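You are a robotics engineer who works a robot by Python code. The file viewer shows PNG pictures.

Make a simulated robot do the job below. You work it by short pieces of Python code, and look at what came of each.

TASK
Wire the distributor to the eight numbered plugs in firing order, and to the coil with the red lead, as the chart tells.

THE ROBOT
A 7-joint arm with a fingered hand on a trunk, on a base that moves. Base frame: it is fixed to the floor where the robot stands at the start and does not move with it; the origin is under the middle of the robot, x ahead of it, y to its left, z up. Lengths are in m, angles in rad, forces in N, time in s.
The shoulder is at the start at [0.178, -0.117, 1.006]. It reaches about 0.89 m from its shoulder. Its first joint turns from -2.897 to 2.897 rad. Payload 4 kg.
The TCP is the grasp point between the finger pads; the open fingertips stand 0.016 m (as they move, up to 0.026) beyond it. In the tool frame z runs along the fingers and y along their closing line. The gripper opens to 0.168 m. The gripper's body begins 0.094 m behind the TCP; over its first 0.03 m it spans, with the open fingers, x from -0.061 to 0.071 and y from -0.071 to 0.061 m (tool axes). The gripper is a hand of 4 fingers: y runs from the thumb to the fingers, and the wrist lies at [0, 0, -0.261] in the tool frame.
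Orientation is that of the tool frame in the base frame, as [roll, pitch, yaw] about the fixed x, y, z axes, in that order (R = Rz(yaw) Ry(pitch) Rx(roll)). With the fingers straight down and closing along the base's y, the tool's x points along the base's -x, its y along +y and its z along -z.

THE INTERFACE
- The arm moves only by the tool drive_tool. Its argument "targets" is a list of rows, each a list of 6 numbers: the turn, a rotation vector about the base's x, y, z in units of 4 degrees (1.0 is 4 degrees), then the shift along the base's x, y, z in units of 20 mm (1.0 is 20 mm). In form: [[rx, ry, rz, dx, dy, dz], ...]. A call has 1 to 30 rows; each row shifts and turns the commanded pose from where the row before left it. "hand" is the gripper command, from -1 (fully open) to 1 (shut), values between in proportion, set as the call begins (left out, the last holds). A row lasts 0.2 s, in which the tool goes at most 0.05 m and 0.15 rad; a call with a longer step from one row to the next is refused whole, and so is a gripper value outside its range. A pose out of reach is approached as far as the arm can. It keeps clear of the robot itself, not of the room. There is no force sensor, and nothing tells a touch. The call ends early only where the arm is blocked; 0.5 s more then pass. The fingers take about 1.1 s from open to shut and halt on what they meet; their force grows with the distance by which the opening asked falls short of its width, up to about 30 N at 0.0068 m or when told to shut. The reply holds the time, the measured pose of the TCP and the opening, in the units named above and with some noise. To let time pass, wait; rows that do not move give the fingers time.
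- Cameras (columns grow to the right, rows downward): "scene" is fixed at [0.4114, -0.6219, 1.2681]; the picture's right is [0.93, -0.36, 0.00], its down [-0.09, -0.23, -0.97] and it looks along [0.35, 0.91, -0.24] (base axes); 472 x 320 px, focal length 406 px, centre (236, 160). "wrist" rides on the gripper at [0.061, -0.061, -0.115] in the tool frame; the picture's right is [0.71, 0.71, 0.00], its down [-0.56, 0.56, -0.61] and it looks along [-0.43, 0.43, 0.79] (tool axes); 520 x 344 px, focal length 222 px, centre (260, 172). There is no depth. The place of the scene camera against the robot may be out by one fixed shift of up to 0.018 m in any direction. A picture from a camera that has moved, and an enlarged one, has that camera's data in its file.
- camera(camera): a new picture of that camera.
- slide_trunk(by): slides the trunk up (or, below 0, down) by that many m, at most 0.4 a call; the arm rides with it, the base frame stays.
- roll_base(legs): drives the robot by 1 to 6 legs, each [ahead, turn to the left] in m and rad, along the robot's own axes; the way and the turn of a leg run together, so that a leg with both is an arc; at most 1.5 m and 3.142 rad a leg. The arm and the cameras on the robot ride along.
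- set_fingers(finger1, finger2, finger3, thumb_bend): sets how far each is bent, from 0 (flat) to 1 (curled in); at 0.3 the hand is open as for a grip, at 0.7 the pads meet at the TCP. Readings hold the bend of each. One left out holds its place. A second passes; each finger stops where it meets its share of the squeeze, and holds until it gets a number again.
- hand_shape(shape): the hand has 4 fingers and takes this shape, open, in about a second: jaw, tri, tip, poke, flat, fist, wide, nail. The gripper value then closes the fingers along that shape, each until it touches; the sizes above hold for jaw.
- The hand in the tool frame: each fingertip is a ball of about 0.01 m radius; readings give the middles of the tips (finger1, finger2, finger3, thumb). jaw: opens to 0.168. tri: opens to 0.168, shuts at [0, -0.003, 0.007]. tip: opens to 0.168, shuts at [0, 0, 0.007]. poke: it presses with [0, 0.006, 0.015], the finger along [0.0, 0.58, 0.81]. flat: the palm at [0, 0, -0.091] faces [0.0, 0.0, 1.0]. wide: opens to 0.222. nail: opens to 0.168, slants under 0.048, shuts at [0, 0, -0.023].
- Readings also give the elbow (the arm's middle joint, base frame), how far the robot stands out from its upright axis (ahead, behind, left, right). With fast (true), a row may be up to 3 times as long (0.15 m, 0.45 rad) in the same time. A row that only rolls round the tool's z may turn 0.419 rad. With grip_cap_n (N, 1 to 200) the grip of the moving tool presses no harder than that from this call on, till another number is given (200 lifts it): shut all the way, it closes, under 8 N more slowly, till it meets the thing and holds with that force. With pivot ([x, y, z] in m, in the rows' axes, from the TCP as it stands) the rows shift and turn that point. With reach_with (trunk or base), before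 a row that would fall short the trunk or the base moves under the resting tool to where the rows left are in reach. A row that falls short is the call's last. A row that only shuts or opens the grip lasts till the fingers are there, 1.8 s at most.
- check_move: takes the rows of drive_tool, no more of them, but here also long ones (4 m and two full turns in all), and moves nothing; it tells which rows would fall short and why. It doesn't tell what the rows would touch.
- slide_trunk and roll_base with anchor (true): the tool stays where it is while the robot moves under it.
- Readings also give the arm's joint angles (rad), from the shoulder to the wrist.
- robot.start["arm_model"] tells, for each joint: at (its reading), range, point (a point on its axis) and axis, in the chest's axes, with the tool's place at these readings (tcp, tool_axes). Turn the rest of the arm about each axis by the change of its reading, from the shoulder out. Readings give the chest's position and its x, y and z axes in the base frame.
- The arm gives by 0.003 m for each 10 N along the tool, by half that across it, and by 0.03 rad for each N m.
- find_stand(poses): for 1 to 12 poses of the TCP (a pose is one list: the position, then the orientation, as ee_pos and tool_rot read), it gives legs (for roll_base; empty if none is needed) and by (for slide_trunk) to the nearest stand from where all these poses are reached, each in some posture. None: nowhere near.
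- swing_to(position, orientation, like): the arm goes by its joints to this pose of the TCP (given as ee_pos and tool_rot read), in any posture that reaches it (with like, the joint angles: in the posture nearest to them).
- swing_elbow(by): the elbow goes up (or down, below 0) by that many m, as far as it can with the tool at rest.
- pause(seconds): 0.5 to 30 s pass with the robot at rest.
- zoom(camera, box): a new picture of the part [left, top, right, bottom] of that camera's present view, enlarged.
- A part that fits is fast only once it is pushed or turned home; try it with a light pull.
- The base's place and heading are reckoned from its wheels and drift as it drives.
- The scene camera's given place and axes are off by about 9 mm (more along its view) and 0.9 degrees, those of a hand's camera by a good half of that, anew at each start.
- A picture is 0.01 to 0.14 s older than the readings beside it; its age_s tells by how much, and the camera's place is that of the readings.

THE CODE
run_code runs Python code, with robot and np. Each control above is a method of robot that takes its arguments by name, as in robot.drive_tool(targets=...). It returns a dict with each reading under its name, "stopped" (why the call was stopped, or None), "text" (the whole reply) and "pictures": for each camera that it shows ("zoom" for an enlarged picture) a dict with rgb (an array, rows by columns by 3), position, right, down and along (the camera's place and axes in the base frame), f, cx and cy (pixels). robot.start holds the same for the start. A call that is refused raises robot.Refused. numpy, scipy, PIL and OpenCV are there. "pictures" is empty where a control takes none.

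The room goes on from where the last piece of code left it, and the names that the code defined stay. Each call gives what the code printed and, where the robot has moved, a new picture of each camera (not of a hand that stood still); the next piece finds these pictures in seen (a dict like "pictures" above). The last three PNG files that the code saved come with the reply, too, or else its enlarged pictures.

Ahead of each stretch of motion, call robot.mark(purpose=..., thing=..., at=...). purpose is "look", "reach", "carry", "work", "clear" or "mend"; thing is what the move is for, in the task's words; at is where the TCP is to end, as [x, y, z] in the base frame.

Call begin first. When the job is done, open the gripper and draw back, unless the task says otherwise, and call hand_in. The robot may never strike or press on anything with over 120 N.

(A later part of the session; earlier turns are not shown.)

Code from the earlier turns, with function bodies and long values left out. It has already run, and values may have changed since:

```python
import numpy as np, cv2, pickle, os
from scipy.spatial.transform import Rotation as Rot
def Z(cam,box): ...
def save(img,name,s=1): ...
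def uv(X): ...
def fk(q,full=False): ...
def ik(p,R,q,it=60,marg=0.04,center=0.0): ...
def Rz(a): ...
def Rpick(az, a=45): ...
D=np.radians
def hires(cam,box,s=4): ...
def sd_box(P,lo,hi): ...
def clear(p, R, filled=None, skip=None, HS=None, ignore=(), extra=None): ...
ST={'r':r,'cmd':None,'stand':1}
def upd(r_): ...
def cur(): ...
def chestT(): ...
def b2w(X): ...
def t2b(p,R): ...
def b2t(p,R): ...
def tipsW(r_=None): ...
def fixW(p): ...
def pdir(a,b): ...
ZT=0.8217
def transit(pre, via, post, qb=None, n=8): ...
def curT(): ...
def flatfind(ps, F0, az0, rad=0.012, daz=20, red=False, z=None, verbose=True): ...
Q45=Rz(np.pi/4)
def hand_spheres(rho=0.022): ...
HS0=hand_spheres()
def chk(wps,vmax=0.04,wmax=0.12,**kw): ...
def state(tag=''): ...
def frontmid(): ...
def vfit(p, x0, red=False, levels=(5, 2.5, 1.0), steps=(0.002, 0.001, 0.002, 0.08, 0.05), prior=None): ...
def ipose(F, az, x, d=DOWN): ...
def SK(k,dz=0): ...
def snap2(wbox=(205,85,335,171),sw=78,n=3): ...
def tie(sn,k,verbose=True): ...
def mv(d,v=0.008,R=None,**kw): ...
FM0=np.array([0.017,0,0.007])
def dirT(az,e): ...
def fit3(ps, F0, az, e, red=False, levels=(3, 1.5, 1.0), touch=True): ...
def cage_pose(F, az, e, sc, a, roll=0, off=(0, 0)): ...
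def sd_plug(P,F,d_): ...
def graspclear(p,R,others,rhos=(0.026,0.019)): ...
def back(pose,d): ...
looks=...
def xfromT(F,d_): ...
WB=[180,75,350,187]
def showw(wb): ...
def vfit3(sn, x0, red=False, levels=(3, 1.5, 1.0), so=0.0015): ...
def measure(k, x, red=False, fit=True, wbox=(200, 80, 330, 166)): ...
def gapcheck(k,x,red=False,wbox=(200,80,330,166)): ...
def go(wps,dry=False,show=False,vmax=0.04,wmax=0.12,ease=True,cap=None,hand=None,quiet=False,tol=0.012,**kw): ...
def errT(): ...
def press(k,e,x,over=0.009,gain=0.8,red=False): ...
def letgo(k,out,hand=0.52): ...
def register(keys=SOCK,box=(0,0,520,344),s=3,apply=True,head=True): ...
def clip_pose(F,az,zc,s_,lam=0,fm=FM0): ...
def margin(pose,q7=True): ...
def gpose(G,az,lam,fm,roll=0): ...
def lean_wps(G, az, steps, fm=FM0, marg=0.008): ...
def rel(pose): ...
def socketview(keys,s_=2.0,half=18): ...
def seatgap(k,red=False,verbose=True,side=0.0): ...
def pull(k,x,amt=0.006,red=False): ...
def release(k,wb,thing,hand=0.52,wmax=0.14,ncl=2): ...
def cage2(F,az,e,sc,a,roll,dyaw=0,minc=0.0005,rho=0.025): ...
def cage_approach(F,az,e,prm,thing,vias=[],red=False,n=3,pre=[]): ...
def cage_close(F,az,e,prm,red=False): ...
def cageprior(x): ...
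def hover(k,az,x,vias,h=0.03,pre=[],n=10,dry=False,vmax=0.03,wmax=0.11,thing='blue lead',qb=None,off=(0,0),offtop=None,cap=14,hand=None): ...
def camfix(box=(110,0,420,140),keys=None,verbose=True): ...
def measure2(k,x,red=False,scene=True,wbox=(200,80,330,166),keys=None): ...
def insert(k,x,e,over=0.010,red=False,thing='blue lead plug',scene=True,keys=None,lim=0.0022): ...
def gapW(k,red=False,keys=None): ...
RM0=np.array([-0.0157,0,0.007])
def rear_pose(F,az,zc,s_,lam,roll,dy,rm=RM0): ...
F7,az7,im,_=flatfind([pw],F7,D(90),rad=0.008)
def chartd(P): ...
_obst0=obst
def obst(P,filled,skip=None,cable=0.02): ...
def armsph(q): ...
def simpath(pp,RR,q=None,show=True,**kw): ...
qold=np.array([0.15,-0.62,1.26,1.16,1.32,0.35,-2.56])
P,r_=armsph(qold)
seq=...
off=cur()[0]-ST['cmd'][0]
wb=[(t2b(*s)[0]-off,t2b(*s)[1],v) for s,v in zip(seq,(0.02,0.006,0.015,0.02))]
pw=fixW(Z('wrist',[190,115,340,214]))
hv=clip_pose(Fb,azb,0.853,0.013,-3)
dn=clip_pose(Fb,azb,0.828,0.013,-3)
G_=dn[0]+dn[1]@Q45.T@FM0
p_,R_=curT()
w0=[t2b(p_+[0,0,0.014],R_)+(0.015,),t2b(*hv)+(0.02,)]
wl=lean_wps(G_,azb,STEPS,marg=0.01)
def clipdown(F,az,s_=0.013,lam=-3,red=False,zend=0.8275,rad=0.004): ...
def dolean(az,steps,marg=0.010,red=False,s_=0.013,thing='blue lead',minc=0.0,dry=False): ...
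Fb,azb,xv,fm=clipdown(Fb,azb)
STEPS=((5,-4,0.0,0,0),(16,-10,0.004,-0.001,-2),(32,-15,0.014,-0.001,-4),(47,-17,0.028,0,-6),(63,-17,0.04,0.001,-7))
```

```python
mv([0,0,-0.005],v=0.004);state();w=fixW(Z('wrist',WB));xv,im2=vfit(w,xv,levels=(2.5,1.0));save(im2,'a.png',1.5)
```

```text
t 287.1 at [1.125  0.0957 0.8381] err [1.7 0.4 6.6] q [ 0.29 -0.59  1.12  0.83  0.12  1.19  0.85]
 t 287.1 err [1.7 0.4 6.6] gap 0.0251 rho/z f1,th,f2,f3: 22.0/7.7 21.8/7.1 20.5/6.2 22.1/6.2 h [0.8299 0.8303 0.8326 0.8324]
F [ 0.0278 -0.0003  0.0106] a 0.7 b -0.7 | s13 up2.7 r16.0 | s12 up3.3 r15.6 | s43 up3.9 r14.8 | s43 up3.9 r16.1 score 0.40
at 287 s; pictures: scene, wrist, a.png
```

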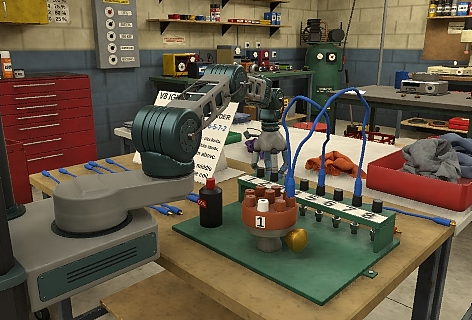

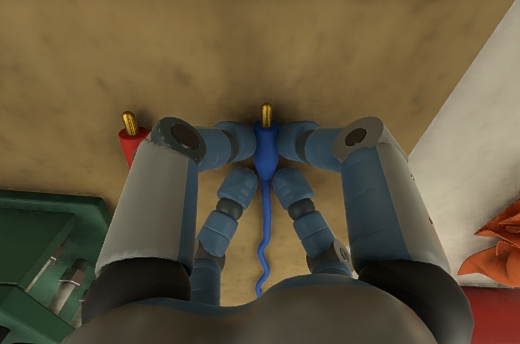

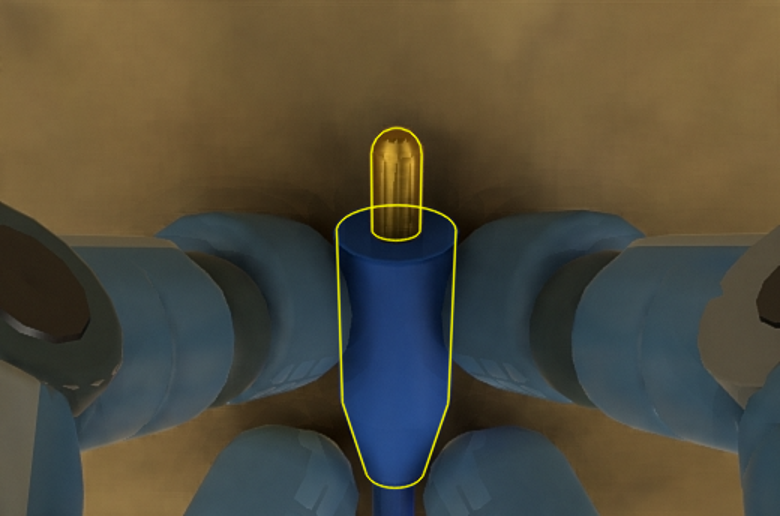

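```python
xv=dolean(azb,STEPS)
```

```text
n 14 ikerr 0.0001 worst (0.0157, 'plugP5', 'arm', 14) chart (0.038, 'arm', 0) table -0.008 q [ 0.57 -0.39  1.39  0.85 -1.26  0.32  1.33]
n 14 ikerr 0.0001 worst (0.0157, 'plugP5', 'arm', 14) chart (0.038, 'arm', 0) table -0.008 q [ 0.57 -0.39  1.39  0.85 -1.26  0.32  1.33]
every row is in reach
t 290.4 at [1.1197 0.1371 0.8718] err [ 0.6  0.9 -1.4] q [ 0.55 -0.37  1.37  0.87 -1.26  0.32  1.32]
 t 290.4 err [ 0.6  0.9 -1.4] gap 0.0244 rho/z f1,th,f2,f3: 22.0/7.7 21.8/7.1 22.3/7.5 21.5/7.2 h [0.8863 0.8777 0.8596 0.8514]
F [ 0.0099 -0.0038  0.0347] a 50.6 b -5.6 | s19 up21.4 r27.8 | s17 up21.7 r25.5 | s39 up-2.5 r16.1 | s36 up-1.9 r15.2 score 0.39
at 291 s; pictures: scene, wrist, a.png
```

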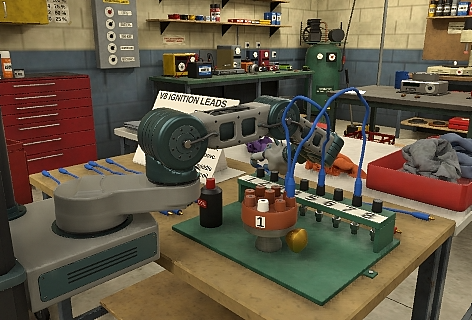

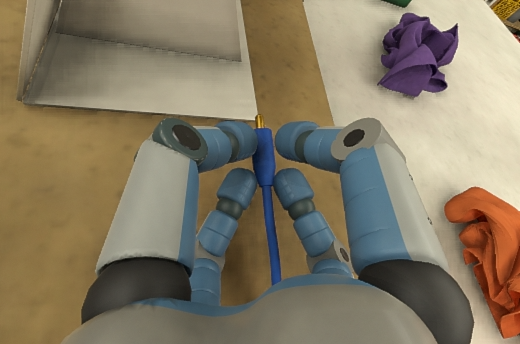

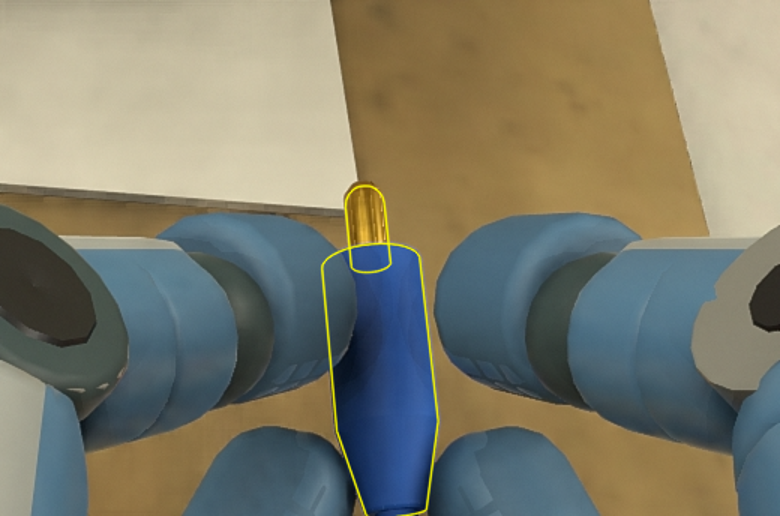

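```python
p_,R_=curT();Rm=p_+R_@Q45.T@RM0;azn=azb-D(7)
def rp(G,lam,roll=0):
    Rv=Rot.from_rotvec(dirT(azn,0)*D(roll)).as_matrix()@Rpick(azn,lam);return t2b(np.array(G)-Rv@RM0,Rv@Q45)
dh=dirT(azn,0);G1=np.array([Rm[0],Rm[1],0.0])
wb=[rp(G1+[0,0,0.845]-0.002*dh,40,-9)+(0.015,),rp(G1+[0,0,0.8335]-0.003*dh,22)+(0.01,),rp(G1+[0,0,0.835]-0.015*dh,18)+(0.008,),rp(G1+[0,0,0.854]-0.013*dh,-3)+(0.012,)]
go(wb,dry=True)
if chk(wb) and ST['chart']>0.012:
    robot.mark(purpose='mend',thing='blue lead plug that slid in the fingers',at=[float(v) for v in wb[-1][0]])
    go(wb,wmax=0.13);state()
    pw,ps=looks(G1+[0,0,0.83]+0.025*dh);Fb,azb,im,_=flatfind([pw],G1+0.036*dh,azn,rad=0.014);save(im,'a.png',1.5)
```

```text
n 12 ikerr 0.0003 worst (0.0167, 'plugP5', 'arm', 0) chart (-0.005, 'arm', 12) table 0.002 q [ 0.26 -0.65  1.21  0.58  0.25  1.37  0.93]
n 12 ikerr 0.0003 worst (0.0167, 'plugP5', 'arm', 0) chart (-0.005, 'arm', 12) table 0.002 q [ 0.26 -0.65  1.21  0.58  0.25  1.37  0.93]
every row is in reach
at 291 s; pictures: scene, wrist
```

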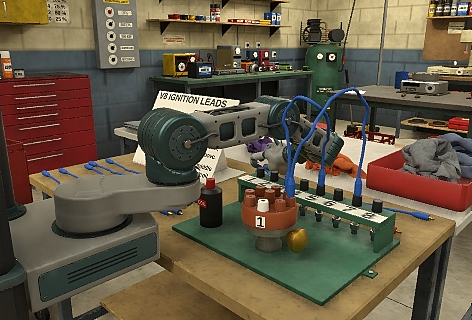

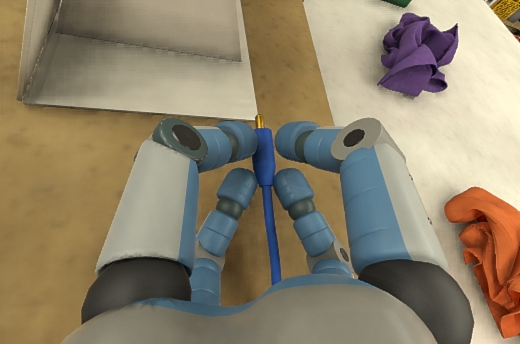

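```python
robot.mark(purpose='mend',thing='blue lead plug that slid in the fingers',at=[float(v) for v in cur()[0]])
upd(robot.set_fingers(finger2=0.672,finger3=0.672));state()
w=fixW(Z('wrist',[180,95,350,207]));xv,im=vfit(w,xv);save(im,'a.png',1.5)
```

```text
t 291.6 err [ 1.   0.6 -1.7] gap 0.016 rho/z f1,th,f2,f3: 22.0/7.7 21.8/7.1 19.2/8.6 20.1/9.7 h [0.886  0.8774 0.86   0.8507]
F [ 0.0104 -0.0022  0.04  ] a 49.9 b -2.9 | s22 up24.7 r29.8 | s21 up25.0 r28.9 | s40 up1.9 r13.8 | s39 up0.1 r13.3 score 0.38
at 292 s; pictures: scene, wrist, a.png
```

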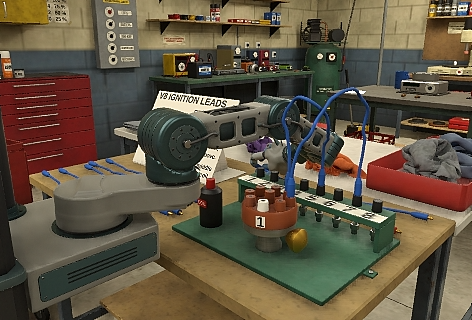

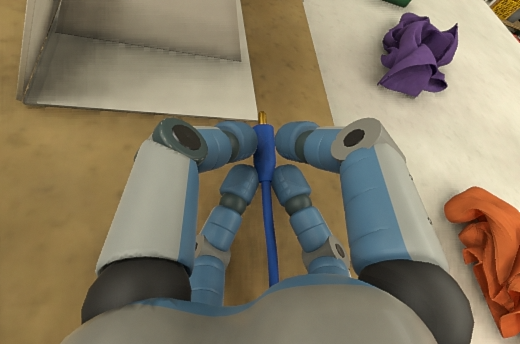

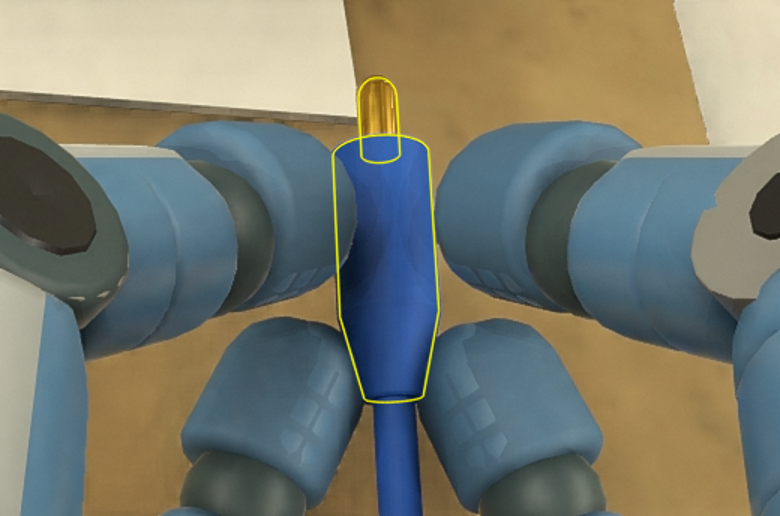

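```python
G1=np.array([Rm[0],Rm[1],0.0])-0.045*dh
w1=[rp(G1+[0,0,0.846]+0.008*dh,52,-12)+(0.015,),rp(G1+[0,0,0.8335],28,-2)+(0.01,)]
w2=[rp(G1+[0,0,0.845]-0.004*dh,16)+(0.012,),rp(G1+[0,0,0.856]-0.008*dh,-3)+(0.012,)]
go(w1+w2,dry=True)
if chk(w1+w2) and ST['chart']>0.012:
    go(w1,wmax=0.11);state()
    upd(robot.drive_tool(targets=[[0,0,0,0,0,0]],hand=0.6));go(w2[:1],quiet=True);go(w2[1:],hand=0.695,wmax=0.07);state()
    pw,ps=looks(G1+[0,0,0.83]+0.025*dh);Fb,azb,im,_=flatfind([pw],G1+0.038*dh,azn,rad=0.014);save(im,'a.png',1.5)
```

```text
n 12 ikerr 0.0002 worst (0.0168, 'plugP5', 'arm', 0) chart (0.032, 'arm', 12) table 0.001 q [ 0.41 -0.77  1.25  0.48  0.32  1.42  0.82]
n 12 ikerr 0.0002 worst (0.0168, 'plugP5', 'arm', 0) chart (0.032, 'arm', 12) table 0.001 q [ 0.41 -0.77  1.25  0.48  0.32  1.42  0.82]
every row is in reach
t 293.6 at [1.1246 0.1015 0.8473] err [0.8 0.7 0.3] q [ 0.4  -0.35  1.21  0.77 -0.93  0.94  1.55]
 t 293.6 err [0.8 0.7 0.3] gap 0.016 rho/z f1,th,f2,f3: 22.0/7.7 21.8/7.1 16.3/6.4 19.9/8.0 h [0.8484 0.8478 0.8364 0.8331]
t 297.1 at [1.127  0.0977 0.8605] err [ 2.7 -0.5 -1.7] q [ 0.42 -0.78  1.26  0.47  0.29  1.42  0.85]
 t 297.1 err [ 2.7 -0.5 -1.7] gap 0.0257 rho/z f1,th,f2,f3: 21.5/5.9 22.4/7.3 21.6/5.6 22.1/6.7 h [0.8539 0.8525 0.8556 0.8545]
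plug at 1.1216 0.1323 az 94.0 score 0.44
at 297 s; pictures: scene, wrist, a.png
```

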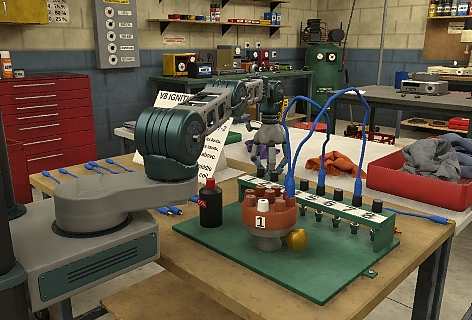

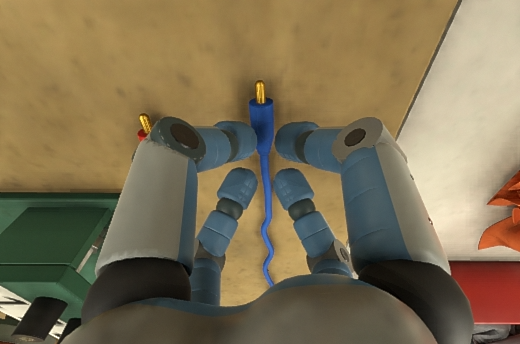

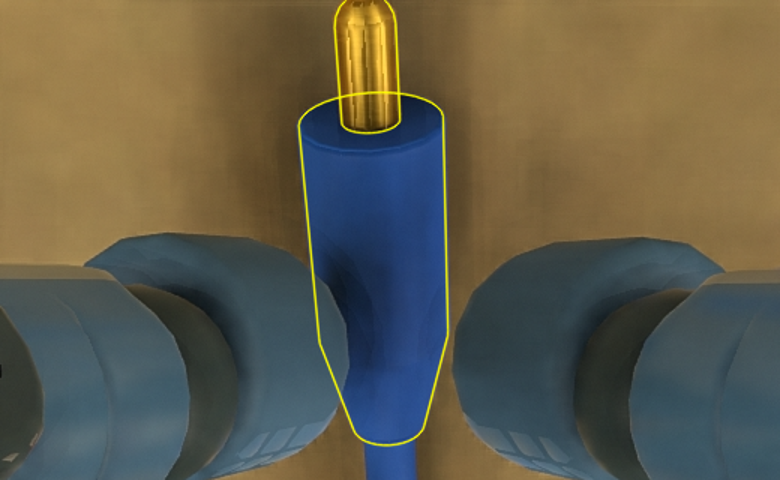

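```python
def clipdown(F,az,s_=0.014,lam=-3,red=False,zend=0.821,rad=0.004):
    pw,ps=looks(F-0.012*dirT(az,0));F,az,im,sc_=flatfind([pw],F,az,rad=rad,daz=6,red=red);fm=frontmid()
    off=cur()[0]-ST['cmd'][0];off[2]=np.clip(off[2],-0.001,0.001)
    ps_=[t2b(*clip_pose(F,az,z,s_,lam,fm)) for z in (0.841,zend)]
    go([(ps_[0][0]-off,ps_[0][1],0.012),(ps_[1][0]-off,ps_[1][1],0.006)],tol=0.02);state()
    w=fixW(Z('wrist',WB));x,im2=vfit(w,xfromT(F,dirT(az,0)),red=red,levels=(2.5,1.0));save(np.hstack([im,im2[:320]]),'b.png',1.5);return F,az,x,fm
dn=clip_pose(Fb,azb,0.83,0.014,-3);G_=dn[0]+dn[1]@Q45.T@FM0
S1=((0,0,0.0,0,0),(12,0,0.0,0,0),(26,0,0.001,0,-1),(42,0,0.002,0,-3))
wl=lean_wps(G_,azb,S1,marg=0.008);go([t2b(*dn)]+wl,dry=True,wmax=0.1)
if chk([t2b(*dn)]+wl,wmax=0.1) and ST['chart']>0.012:
    Fb,azb,xv,fm=clipdown(Fb,azb)
    if tipsW()[[0,3],2].mean()<0.8315: xv=dolean(azb,S1,marg=0.008,s_=0.014)
```

```text
n 10 ikerr 0.016 worst (0.0669, 'plugP5', 'arm', 10) chart (0.03, 'arm', 1) table 0.000 q [ 0.06  0.22  1.42  0.49 -1.44  0.88  1.81]
n 10 ikerr 0.016 worst (0.0669, 'plugP5', 'arm', 10) chart (0.03, 'arm', 1) table 0.000 q [ 0.06  0.22  1.42  0.49 -1.44  0.88  1.81]
would fall short: row 8, 9 (row 8: the arm can't take that pose from this posture; short by 0.003 m and 0.105 rad; no clear posture reaches the last pose from here; it does with the base 0.1 m ahead and 0.0 to the left; it does with the tool turned by [0.227, -0.052, -0.122] rad about the base axes; with reach_with the robot looks for a place from which the rows are in reach)
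at 297 s; pictures: scene, wrist
```

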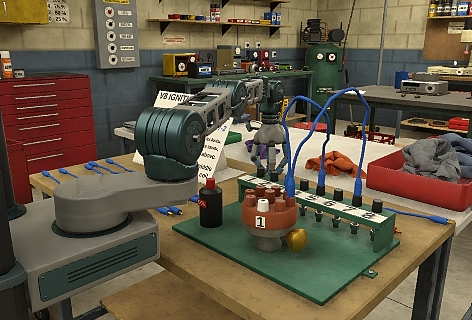

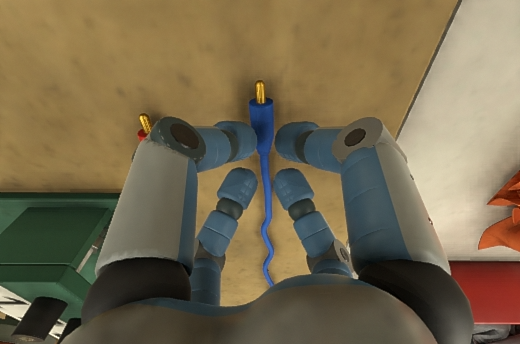

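```python
S1=((0,0,0.0,0,0),(12,-1,0.0,-0.002,-2),(26,-3,0.001,-0.007,-5),(42,-6,0.002,-0.014,-8))
wl=lean_wps(G_,azb,S1,marg=0.008);go([t2b(*dn)]+wl,dry=True,wmax=0.1)
if chk([t2b(*dn)]+wl,wmax=0.1) and ST['chart']>0.012:
    Fb,azb,xv,fm=clipdown(Fb,azb)
    if tipsW()[[0,3],2].mean()<0.8315: xv=dolean(azb,S1,marg=0.008,s_=0.014)
```

```text
n 10 ikerr 0.0001 worst (0.0517, 'board', 'f3', 10) chart (0.03, 'arm', 1) table -0.000 q [ 0.82 -0.78  1.23  0.84 -0.97  0.63  1.59]
n 10 ikerr 0.0001 worst (0.0517, 'board', 'f3', 10) chart (0.03, 'arm', 1) table -0.000 q [ 0.82 -0.78  1.23  0.84 -0.97  0.63  1.59]
every row is in reach
plug at 1.1216 0.1324 az 94.0 score 0.46
t 298.7 at [1.1249 0.105  0.8383] err [3.5 1.6 8.9] q [ 0.46 -0.83  1.34  0.41  0.23  1.38  0.87]
 t 298.7 err [3.5 1.6 8.9] gap 0.027 rho/z f1,th,f2,f3: 23.1/5.7 22.2/6.9 21.6/5.6 22.1/6.7 h [0.8321 0.8306 0.8335 0.8321]
F [0.0284 0.0007 0.0085] a 0.6 b -0.7 | s12 up2.7 r15.6 | s12 up1.4 r16.6 | s44 up2.4 r14.3 | s44 up1.3 r16.7 score 0.36
n 10 ikerr 0.0002 worst (0.0503, 'board', 'f3', 10) chart (0.029, 'arm', 0) table -0.010 q [ 0.83 -0.8   1.25  0.81 -0.96  0.63  1.59]
n 10 ikerr 0.0002 worst (0.0503, 'board', 'f3', 10) chart (0.029, 'arm', 0) table -0.010 q [ 0.83 -0.8   1.25  0.81 -0.96  0.63  1.59]
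every row is in reach
t 301.4 at [1.1067 0.1063 0.8582] err [ 1.5  1.3 -0.1] q [ 0.83 -0.81  1.24  0.84 -0.94  0.62  1.58]
 t 301.4 err [ 1.5  1.3 -0.1] gap 0.0258 rho/z f1,th,f2,f3: 22.0/5.7 22.2/6.9 22.4/6.7 22.1/6.7 h [0.866  0.8619 0.8443 0.8411]
F [ 0.0259 -0.0014  0.0144] a 26.0 b -7.2 | s15 up3.3 r15.5 | s11 up2.3 r15.9 | s43 up-11.3 r16.5 | s39 up-11.3 r22.1 score 0.38
at 301 s; pictures: scene, wrist, b.png, a.png
```

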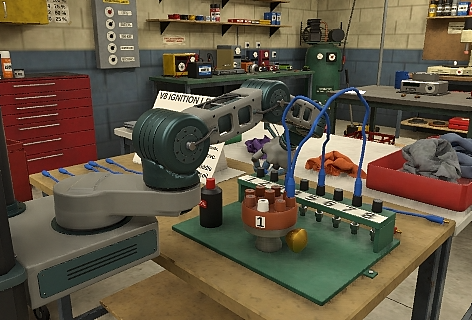

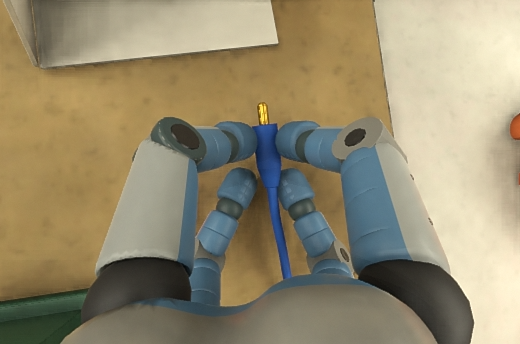

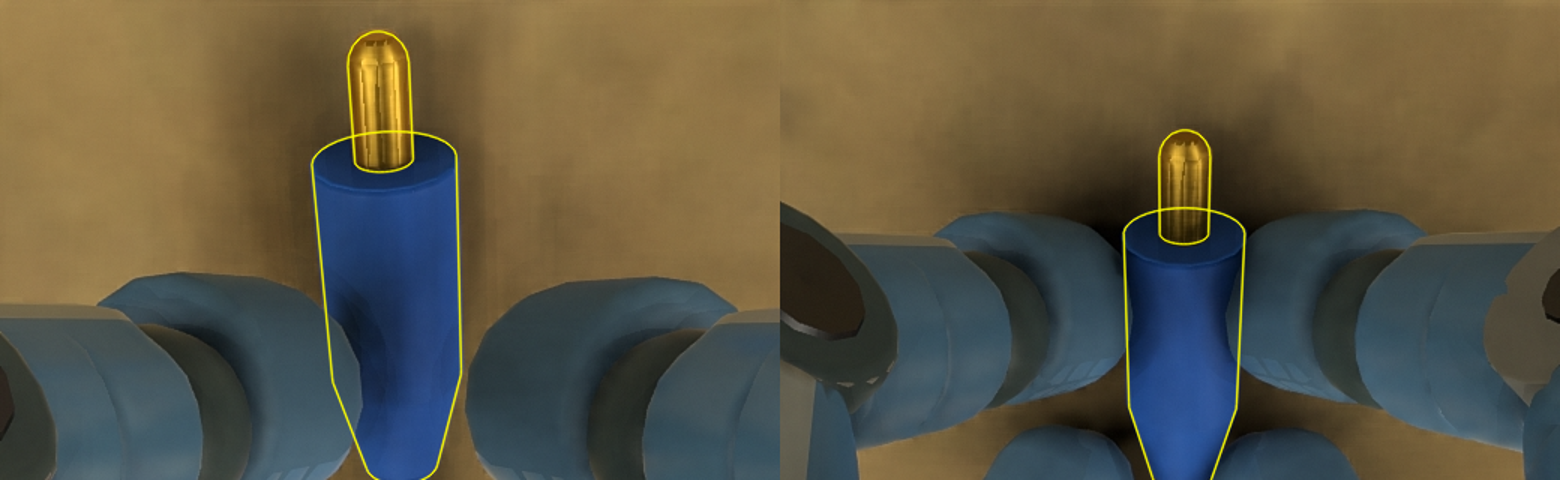

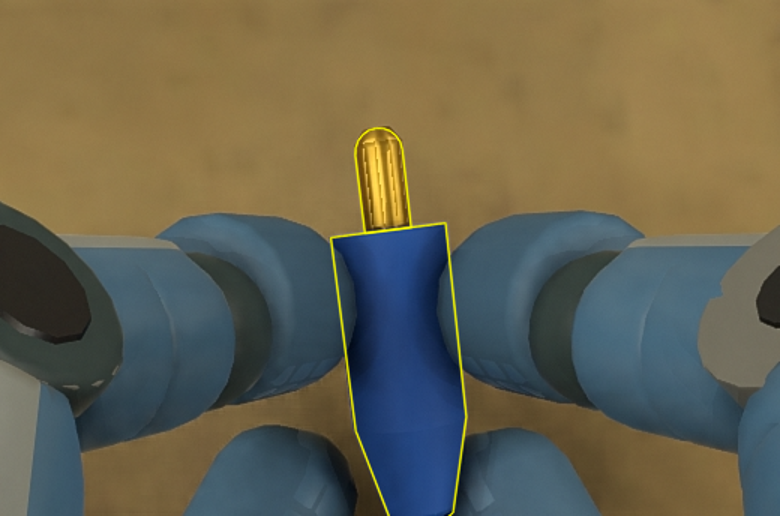

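```python
upd(robot.set_fingers(finger2=0.674,finger3=0.674));state()
S2=((52,-11,0.014,0.002,0),(65,-16,0.032,0.005,0));azn=azb-D(8)
xv=dolean(azn,S2,marg=0.016,s_=0.014)
```

```text
t 302.6 err [ 1.7  1.1 -0.3] gap 0.0165 rho/z f1,th,f2,f3: 21.7/7.1 22.9/6.4 16.8/6.5 16.6/7.2 h [0.8648 0.8625 0.8467 0.844 ]
n 6 ikerr 0.0003 worst (0.006, 'plugP5', 'arm', 6) chart (0.067, 'f3', 6) table 0.009 q [ 0.83 -0.74  1.44  0.75 -1.19  0.23  1.43]
n 6 ikerr 0.0003 worst (0.006, 'plugP5', 'arm', 6) chart (0.067, 'f3', 6) table 0.009 q [ 0.83 -0.74  1.44  0.75 -1.19  0.23  1.43]
every row is in reach
t 304.3 at [1.1162 0.1414 0.8754] err [ 1.5  1.3 -1. ] q [ 0.82 -0.73  1.43  0.77 -1.18  0.23  1.42]
 t 304.3 err [ 1.5  1.3 -1. ] gap 0.0158 rho/z f1,th,f2,f3: 21.1/5.8 22.0/7.0 15.8/7.3 16.6/7.2 h [0.8899 0.8822 0.8661 0.8594]
F [ 0.0219 -0.0023  0.0177] a 41.6 b -7.3 | s15 up4.0 r16.2 | s10 up3.8 r15.0 | s33 up-13.9 r17.0 | s30 up-14.0 r19.9 score 0.34
at 304 s; pictures: scene, wrist, a.png
```

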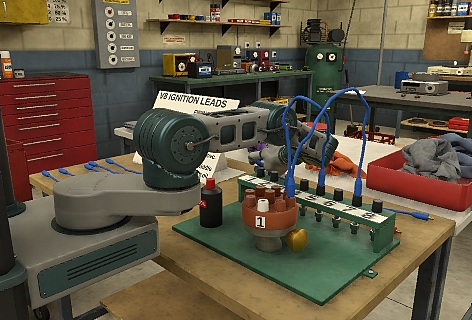

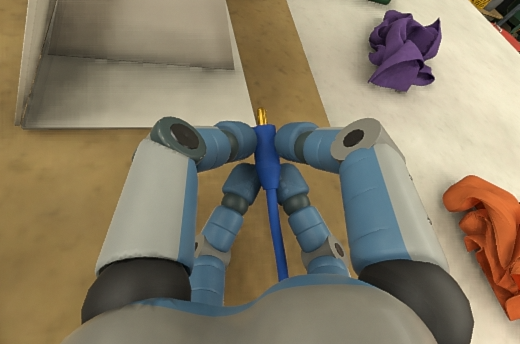

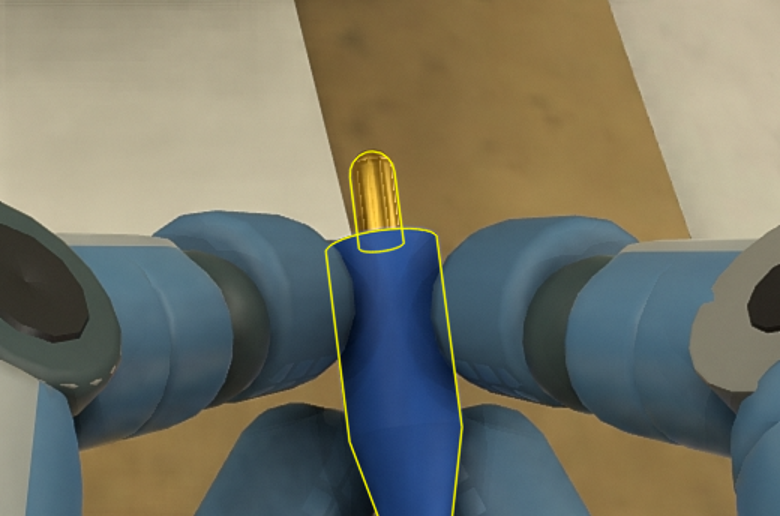

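```python
def gait(red=False):
    upd(robot.set_fingers(finger1=0.615,thumb_bend=0.615));state();im0=Z('wrist',WB)['rgb']
    upd(robot.set_fingers(finger1=0.68,thumb_bend=0.672));state()
    w=fixW(Z('wrist',WB));x,im=vfit(w,np.array([0.016,0,0.024,D(54),0]),red=red);save(np.hstack([im0,im]),'a.png',1.5);return x
xv=gait()
```

```text
t 305.2 err [ 1.5  1.4 -1.2] gap 0.0245 rho/z f1,th,f2,f3: 27.1/6.8 27.6/7.1 15.8/7.3 16.6/7.2 h [0.8944 0.8838 0.8659 0.8592]
 t 306.4 err [ 1.4  1.5 -1.2] gap 0.0108 rho/z f1,th,f2,f3: 22.3/9.0 13.8/5.2 17.3/6.7 16.6/7.2 h [0.8896 0.8797 0.8651 0.8592]
F [0.0175 0.0003 0.0206] a 50.0 b -5.3 | s11 up6.1 r15.7 | s15 up4.4 r11.8 | s31 up-13.8 r16.6 | s27 up-13.3 r20.2 score 0.28
at 306 s; pictures: scene, wrist, a.png
```

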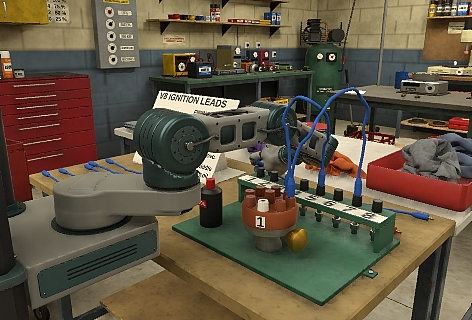

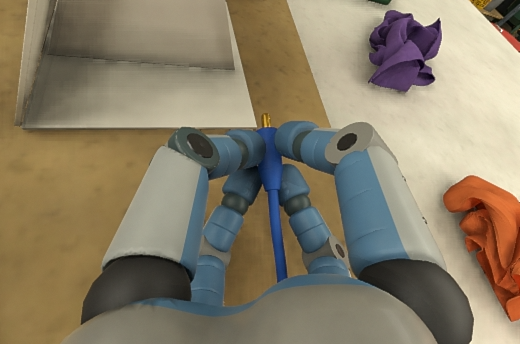

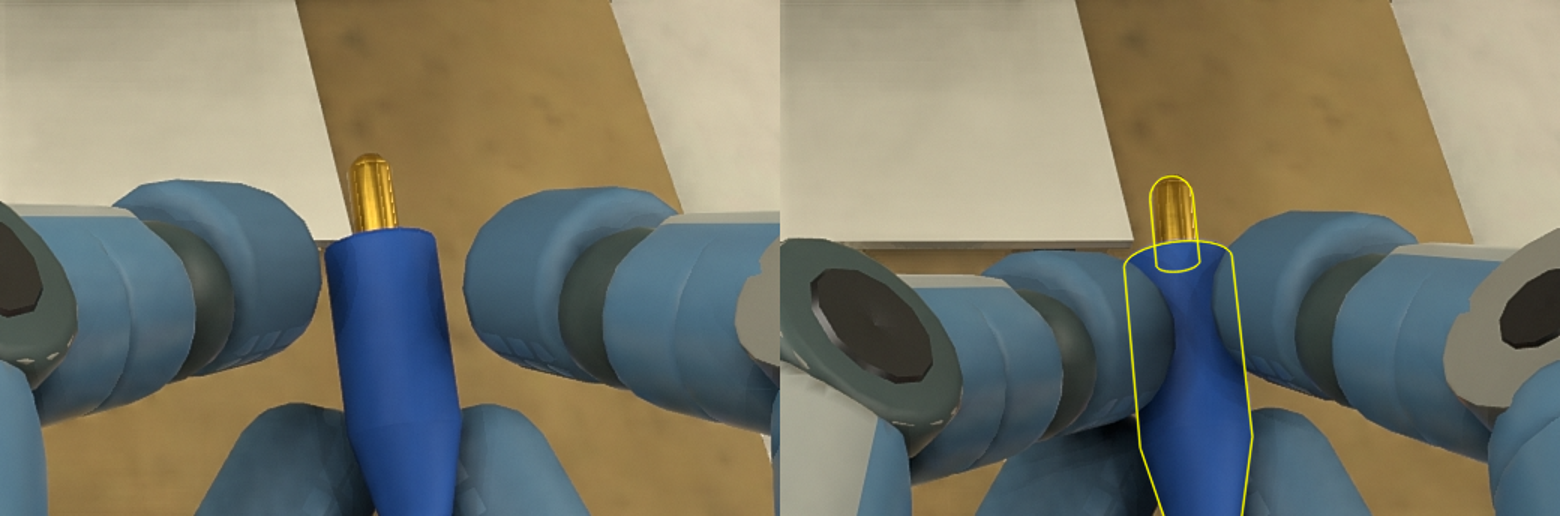

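```python
xg=np.array([0.014,0.002,0.025,D(62),0]);p_,R_=curT()
print([(az,clear(*ipose(SK('T4'),az,xg),HS=hand_spheres(0.016),ignore=('T4',))) for az in (-75,-90,-105)])
hi=(np.array([0.875,0.20,1.14]),Rpick(D(62),38)@Q45);print(margin(hi))
wbA=transit([(p_+[-0.012,-0.015,0.035],R_,0.02)],[[1.05,0.105,1.0],[0.96,0.125,1.09]],[hi],n=8)
go(wbA,dry=True,show=True,vmax=0.03,wmax=0.11);chk(wbA,vmax=0.03,wmax=0.11);showw(wbA)
```

```text
[(-75, (0.0027, 'plugT5', 'f3')), (-90, (0.0052, 'plugT5', 'f2')), (-105, (0.0012, 'plugT5', 'f2'))]
(np.float64(0.7027976364141655), array([ 0.8   , -1.3281, -0.1211,  1.8628, -0.4555,  0.7572,  2.2344]))
0 [ 0.82 -0.73  1.43  0.77 -1.18  0.23  1.42] 0.0 (0.0065, 'plugP5', 'arm')
4 [ 1.04 -0.96  1.16  0.97 -1.14  0.31  1.52] 0.0001 (0.031, 'plugP5', 'arm')
8 [ 1.27 -1.3   0.71  1.25 -0.93  0.51  1.78] 0.0 (0.103, 'P1', 'f3')
12 [ 1.35 -1.59  0.35  1.44 -0.7   0.69  2.04] 0.0 (0.1815, 'P1', 'f2')
16 [ 1.29 -1.81  0.19  1.5  -0.48  0.8   2.26] 0.0 (0.181, 'T1', 'arm')
n 16 ikerr 0.0001 worst (0.0055, 'plugP5', 'arm', 1) chart (0.067, 'f3', 0) table 0.013 q [ 1.29 -1.81  0.19  1.5  -0.48  0.8   2.26]
n 16 ikerr 0.0001 worst (0.0055, 'plugP5', 'arm', 1) chart (0.067, 'f3', 0) table 0.013 q [ 1.29 -1.81  0.19  1.5  -0.48  0.8   2.26]
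every row is in reach
[1.103 0.125 0.911] z [ 0.24  0.89 -0.4 ] Xaz 112
[1.082 0.112 0.951] z [ 0.24  0.84 -0.49] Xaz 102
[1.058 0.105 0.988] z [ 0.25  0.79 -0.57] Xaz 93
[1.033 0.106 1.022] z [ 0.26  0.73 -0.63] Xaz 86
[1.001 0.112 1.056] z [ 0.28  0.67 -0.69] Xaz 80
[0.967 0.122 1.085] z [ 0.29  0.62 -0.73] Xaz 74
[0.936 0.139 1.107] z [ 0.3   0.58 -0.76] Xaz 70
[0.905 0.166 1.126] z [ 0.3   0.55 -0.78] Xaz 66
[0.875 0.2   1.14 ] z [ 0.29  0.54 -0.79] Xaz 62
at 306 s; pictures: scene, wrist
```

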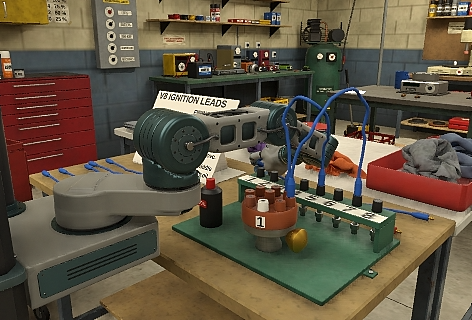

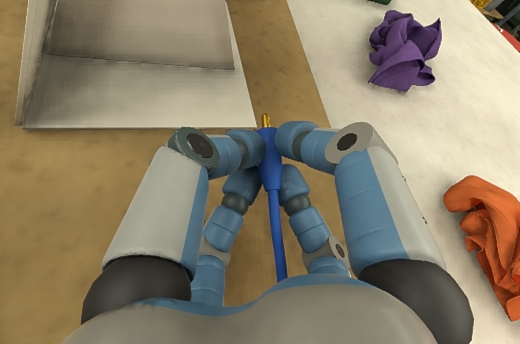

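```python
robot.mark(purpose='carry',thing='blue lead out from behind the rail',at=[float(v) for v in wbA[-1][0]])
go(wbA,vmax=0.03,wmax=0.11,hand=1,cap=14);state()
sn=snap2(n=1);xv,im=vfit3(sn,xg);save(im,'a.png',1.5);save(hires('scene',[150,40,472,250],4)['rgb'],'b.png',1)
```

```text
t 310.2 at [0.8753 0.2014 1.1384] err [ 0.3  1.4 -1.6] q [ 1.29 -1.82  0.19  1.49 -0.48  0.81  2.27]
 t 310.2 err [ 0.3  1.4 -1.6] gap 0.0124 rho/z f1,th,f2,f3: 20.0/7.9 13.8/5.2 13.6/5.9 12.1/6.2 h [1.1411 1.1407 1.1277 1.1283]
F [ 0.0154 -0.      0.0221] a 59.9 b -6.4 | s14 up6.1 r13.9 | s16 up4.1 r11.8 | s28 up-13.7 r15.1 | s25 up-12.5 r17.1 score 0.13
shift [ 2.1 -0.2]
at 311 s; pictures: scene, wrist, a.png, b.png
```

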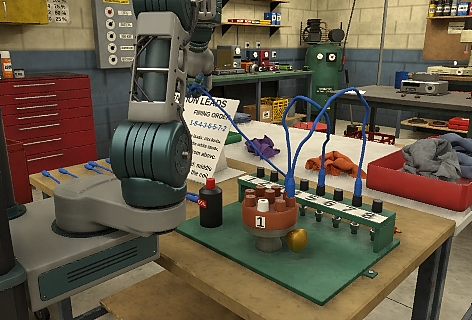

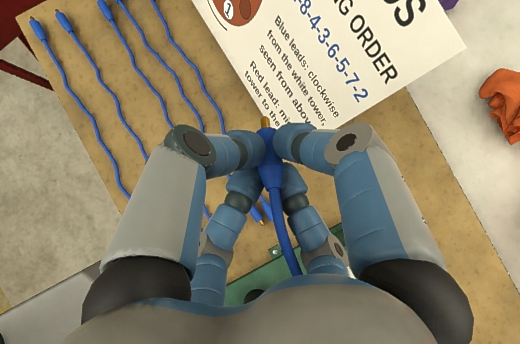

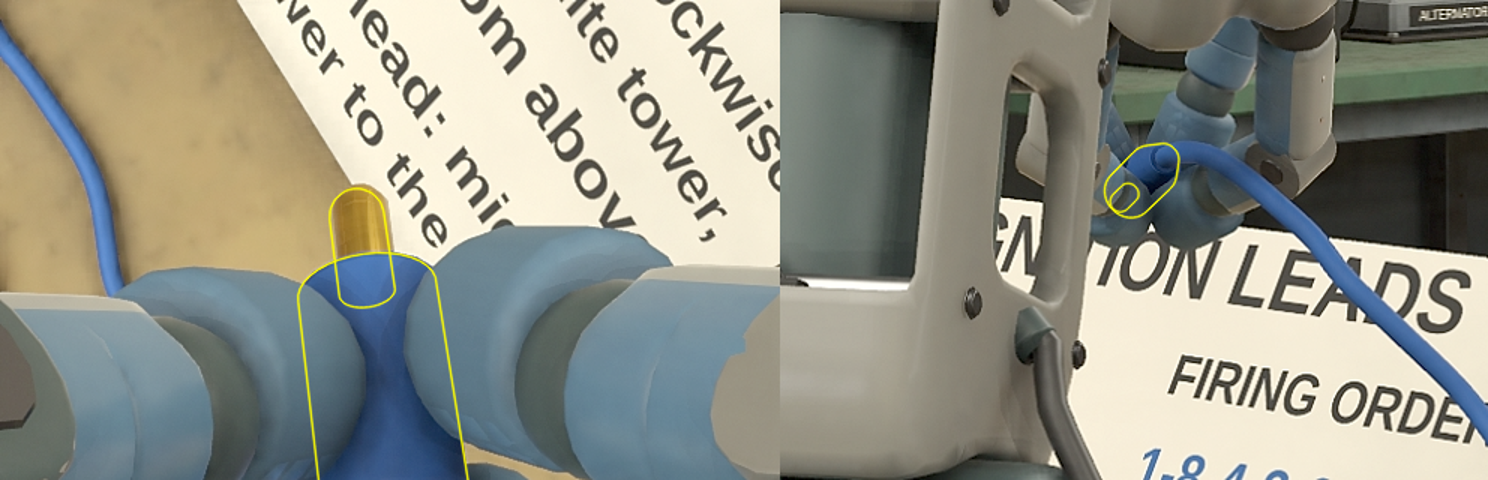

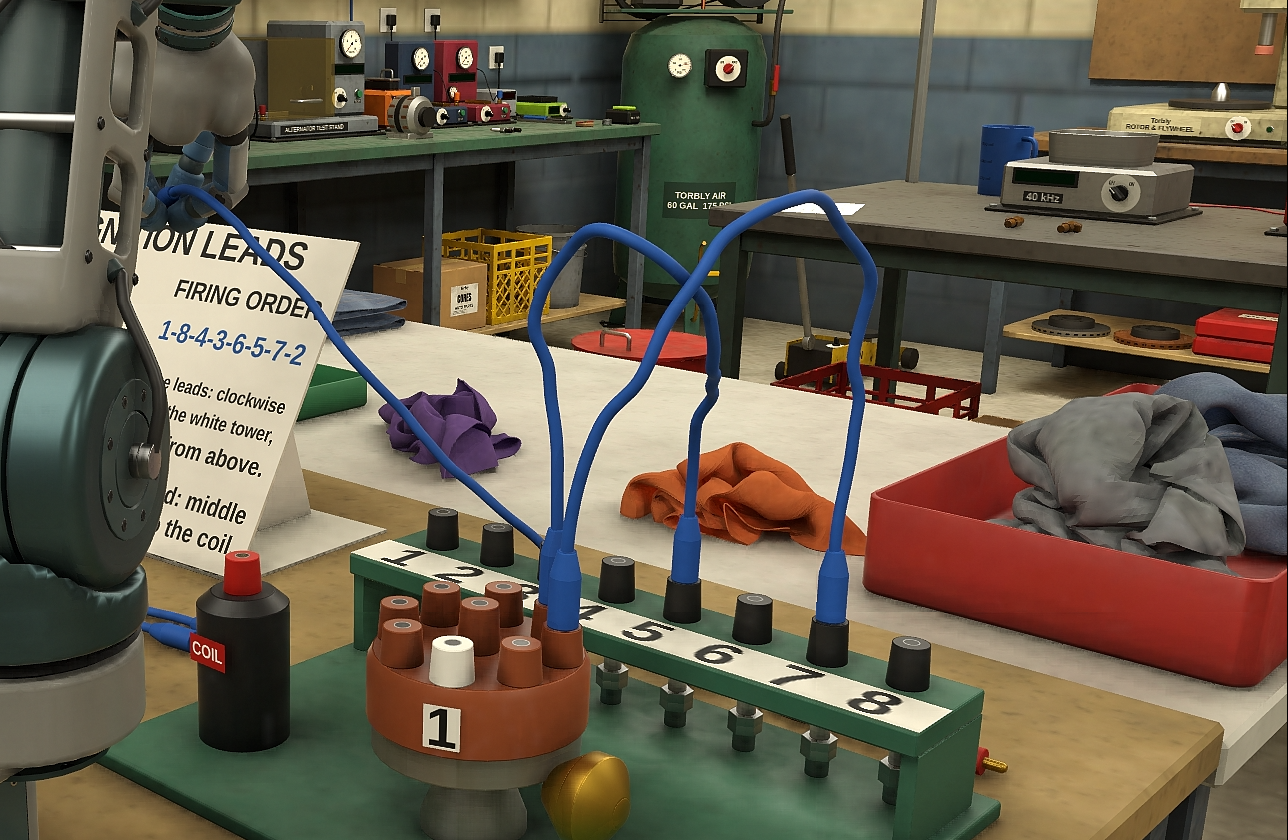

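```python
p_,R_=curT()
hi2=(np.array([0.935,0.315,1.165]),Rpick(D(62),42)@Q45)
args=dict(k='T4',az=-90,x=xv,vias=[[0.86,0.14,1.11],[0.815,-0.05,1.06]],h=0.034,pre=[(np.array([0.91,0.255,1.155]),Rpick(D(62),40)@Q45,0.03),hi2+(0.03,)],off=(0.0,0.010),offtop=(0.0,0.035),n=10,thing='blue lead to its distributor tower')
hover(**args,dry=True)
if ST['chart']>0.03 and hover(**args):
    state();xv,e,dd=measure2('T4',xv)
    save(hires('scene',[150,40,472,250],4)['rgb'],'b.png',1)
```

```text
0 [ 1.29 -1.81  0.19  1.48 -0.49  0.82  2.28] 0.0001 (0.1783, 'T1', 'arm')
4 [ 0.99 -1.66  0.38  1.18 -0.41  0.87  2.36] 0.0 (0.1462, 'T1', 'arm')
8 [ 1.13 -1.86  0.28  1.32 -0.14  0.97  2.04] 0.0 (0.1593, 'T1', 'arm')
12 [ 1.3  -2.07  0.13  1.56  0.22  1.06  1.56] 0.0 (0.1792, 'T1', 'arm')
16 [ 1.37 -2.14  0.05  1.74  0.6   1.11  1.09] 0.0 (0.1189, 'coil', 'f3')
20 [ 1.37 -2.08  0.07  1.86  1.    1.11  0.63] 0.0 (0.0897, 'T3', 'f3')
24 [ 1.41 -1.98  0.13  1.96  1.07  1.    0.45] 0.0 (0.0186, 'plugT5', 'f2')
25 [ 1.43 -1.98  0.15  1.97  1.04  0.99  0.48] 0.0003 (0.0158, 'plugT5', 'f2')
n 25 ikerr 0.0003 worst (0.0158, 'plugT5', 'f2', 25) chart (0.142, 'f2', 5) table 0.173 q [ 1.43 -1.98  0.15  1.97  1.04  0.99  0.48]
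n 25 ikerr 0.0003 worst (0.0158, 'plugT5', 'f2', 25) chart (0.142, 'f2', 5) table 0.173 q [ 1.43 -1.98  0.15  1.97  1.04  0.99  0.48]
every row is in reach
[0.91  0.255 1.155] z [ 0.3   0.57 -0.77] Xaz 62
[0.935 0.315 1.165] z [ 0.31  0.59 -0.74] Xaz 62
[0.915 0.27  1.15 ] z [ 0.33  0.49 -0.8 ] Xaz 68
[0.896 0.225 1.136] z [ 0.35  0.4  -0.85] Xaz 73
[0.877 0.18  1.122] z [ 0.35  0.3  -0.89] Xaz 76
[0.858 0.135 1.108] z [ 0.35  0.2  -0.92] Xaz 80
[0.843 0.088 1.095] z [ 0.33  0.09 -0.94] Xaz 82
[0.832 0.04  1.081] z [ 0.31 -0.02 -0.95] Xaz 83
[ 0.823 -0.009  1.068] z [ 0.28 -0.13 -0.95] Xaz 84
[ 0.813 -0.058  1.059] z [ 0.23 -0.25 -0.94] Xaz 84
[ 0.805 -0.107  1.051] z [ 0.17 -0.37 -0.91] Xaz 85
[ 0.798 -0.158  1.045] z [ 0.1  -0.5  -0.86] Xaz 86
[ 0.798 -0.183  1.02 ] z [ 0.1  -0.5  -0.86] Xaz 86
n 25 ikerr 0.0003 worst (0.0158, 'plugT5', 'f2', 25) chart (0.142, 'f2', 5) table 0.173 q [ 1.43 -1.98  0.15  1.97  1.04  0.99  0.48]
n 25 ikerr 0.0003 worst (0.0158, 'plugT5', 'f2', 25) chart (0.142, 'f2', 5) table 0.173 q [ 1.43 -1.98  0.15  1.97  1.04  0.99  0.48]
every row is in reach
t 316.5 at [ 0.7995 -0.1824  1.0194] err [ 1.2  0.4 -0.9] q [ 1.32 -1.9   0.08  2.05  1.02  0.98  0.53]
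 t 316.5 err [ 1.2  0.4 -0.9] gap 0.0131 rho/z f1,th,f2,f3: 20.0/7.9 12.9/4.7 13.6/5.9 12.1/6.2 h [1.0071 1.0097 1.0204 1.0172]
rings ['T1', 'T2', 'T3', 'T4', 'C', 'P6'] shift [ 1.2 -0.3  0.5] rot [-0.001   0.0011 -0.001 ] rms mm 0.02
F [0.0134 0.0005 0.0237] a 63.7 b -6.5 | s15 up7.8 r14.2 | s18 up4.7 r12.5 | s27 up-12.9 r14.2 | s24 up-11.6 r16.8 score 0.17
ball-socket [ 3.4  6.6 22.7] d [ 0.001 -0.066 -0.998]
at 316 s; pictures: scene, wrist, a.png, b.png
```

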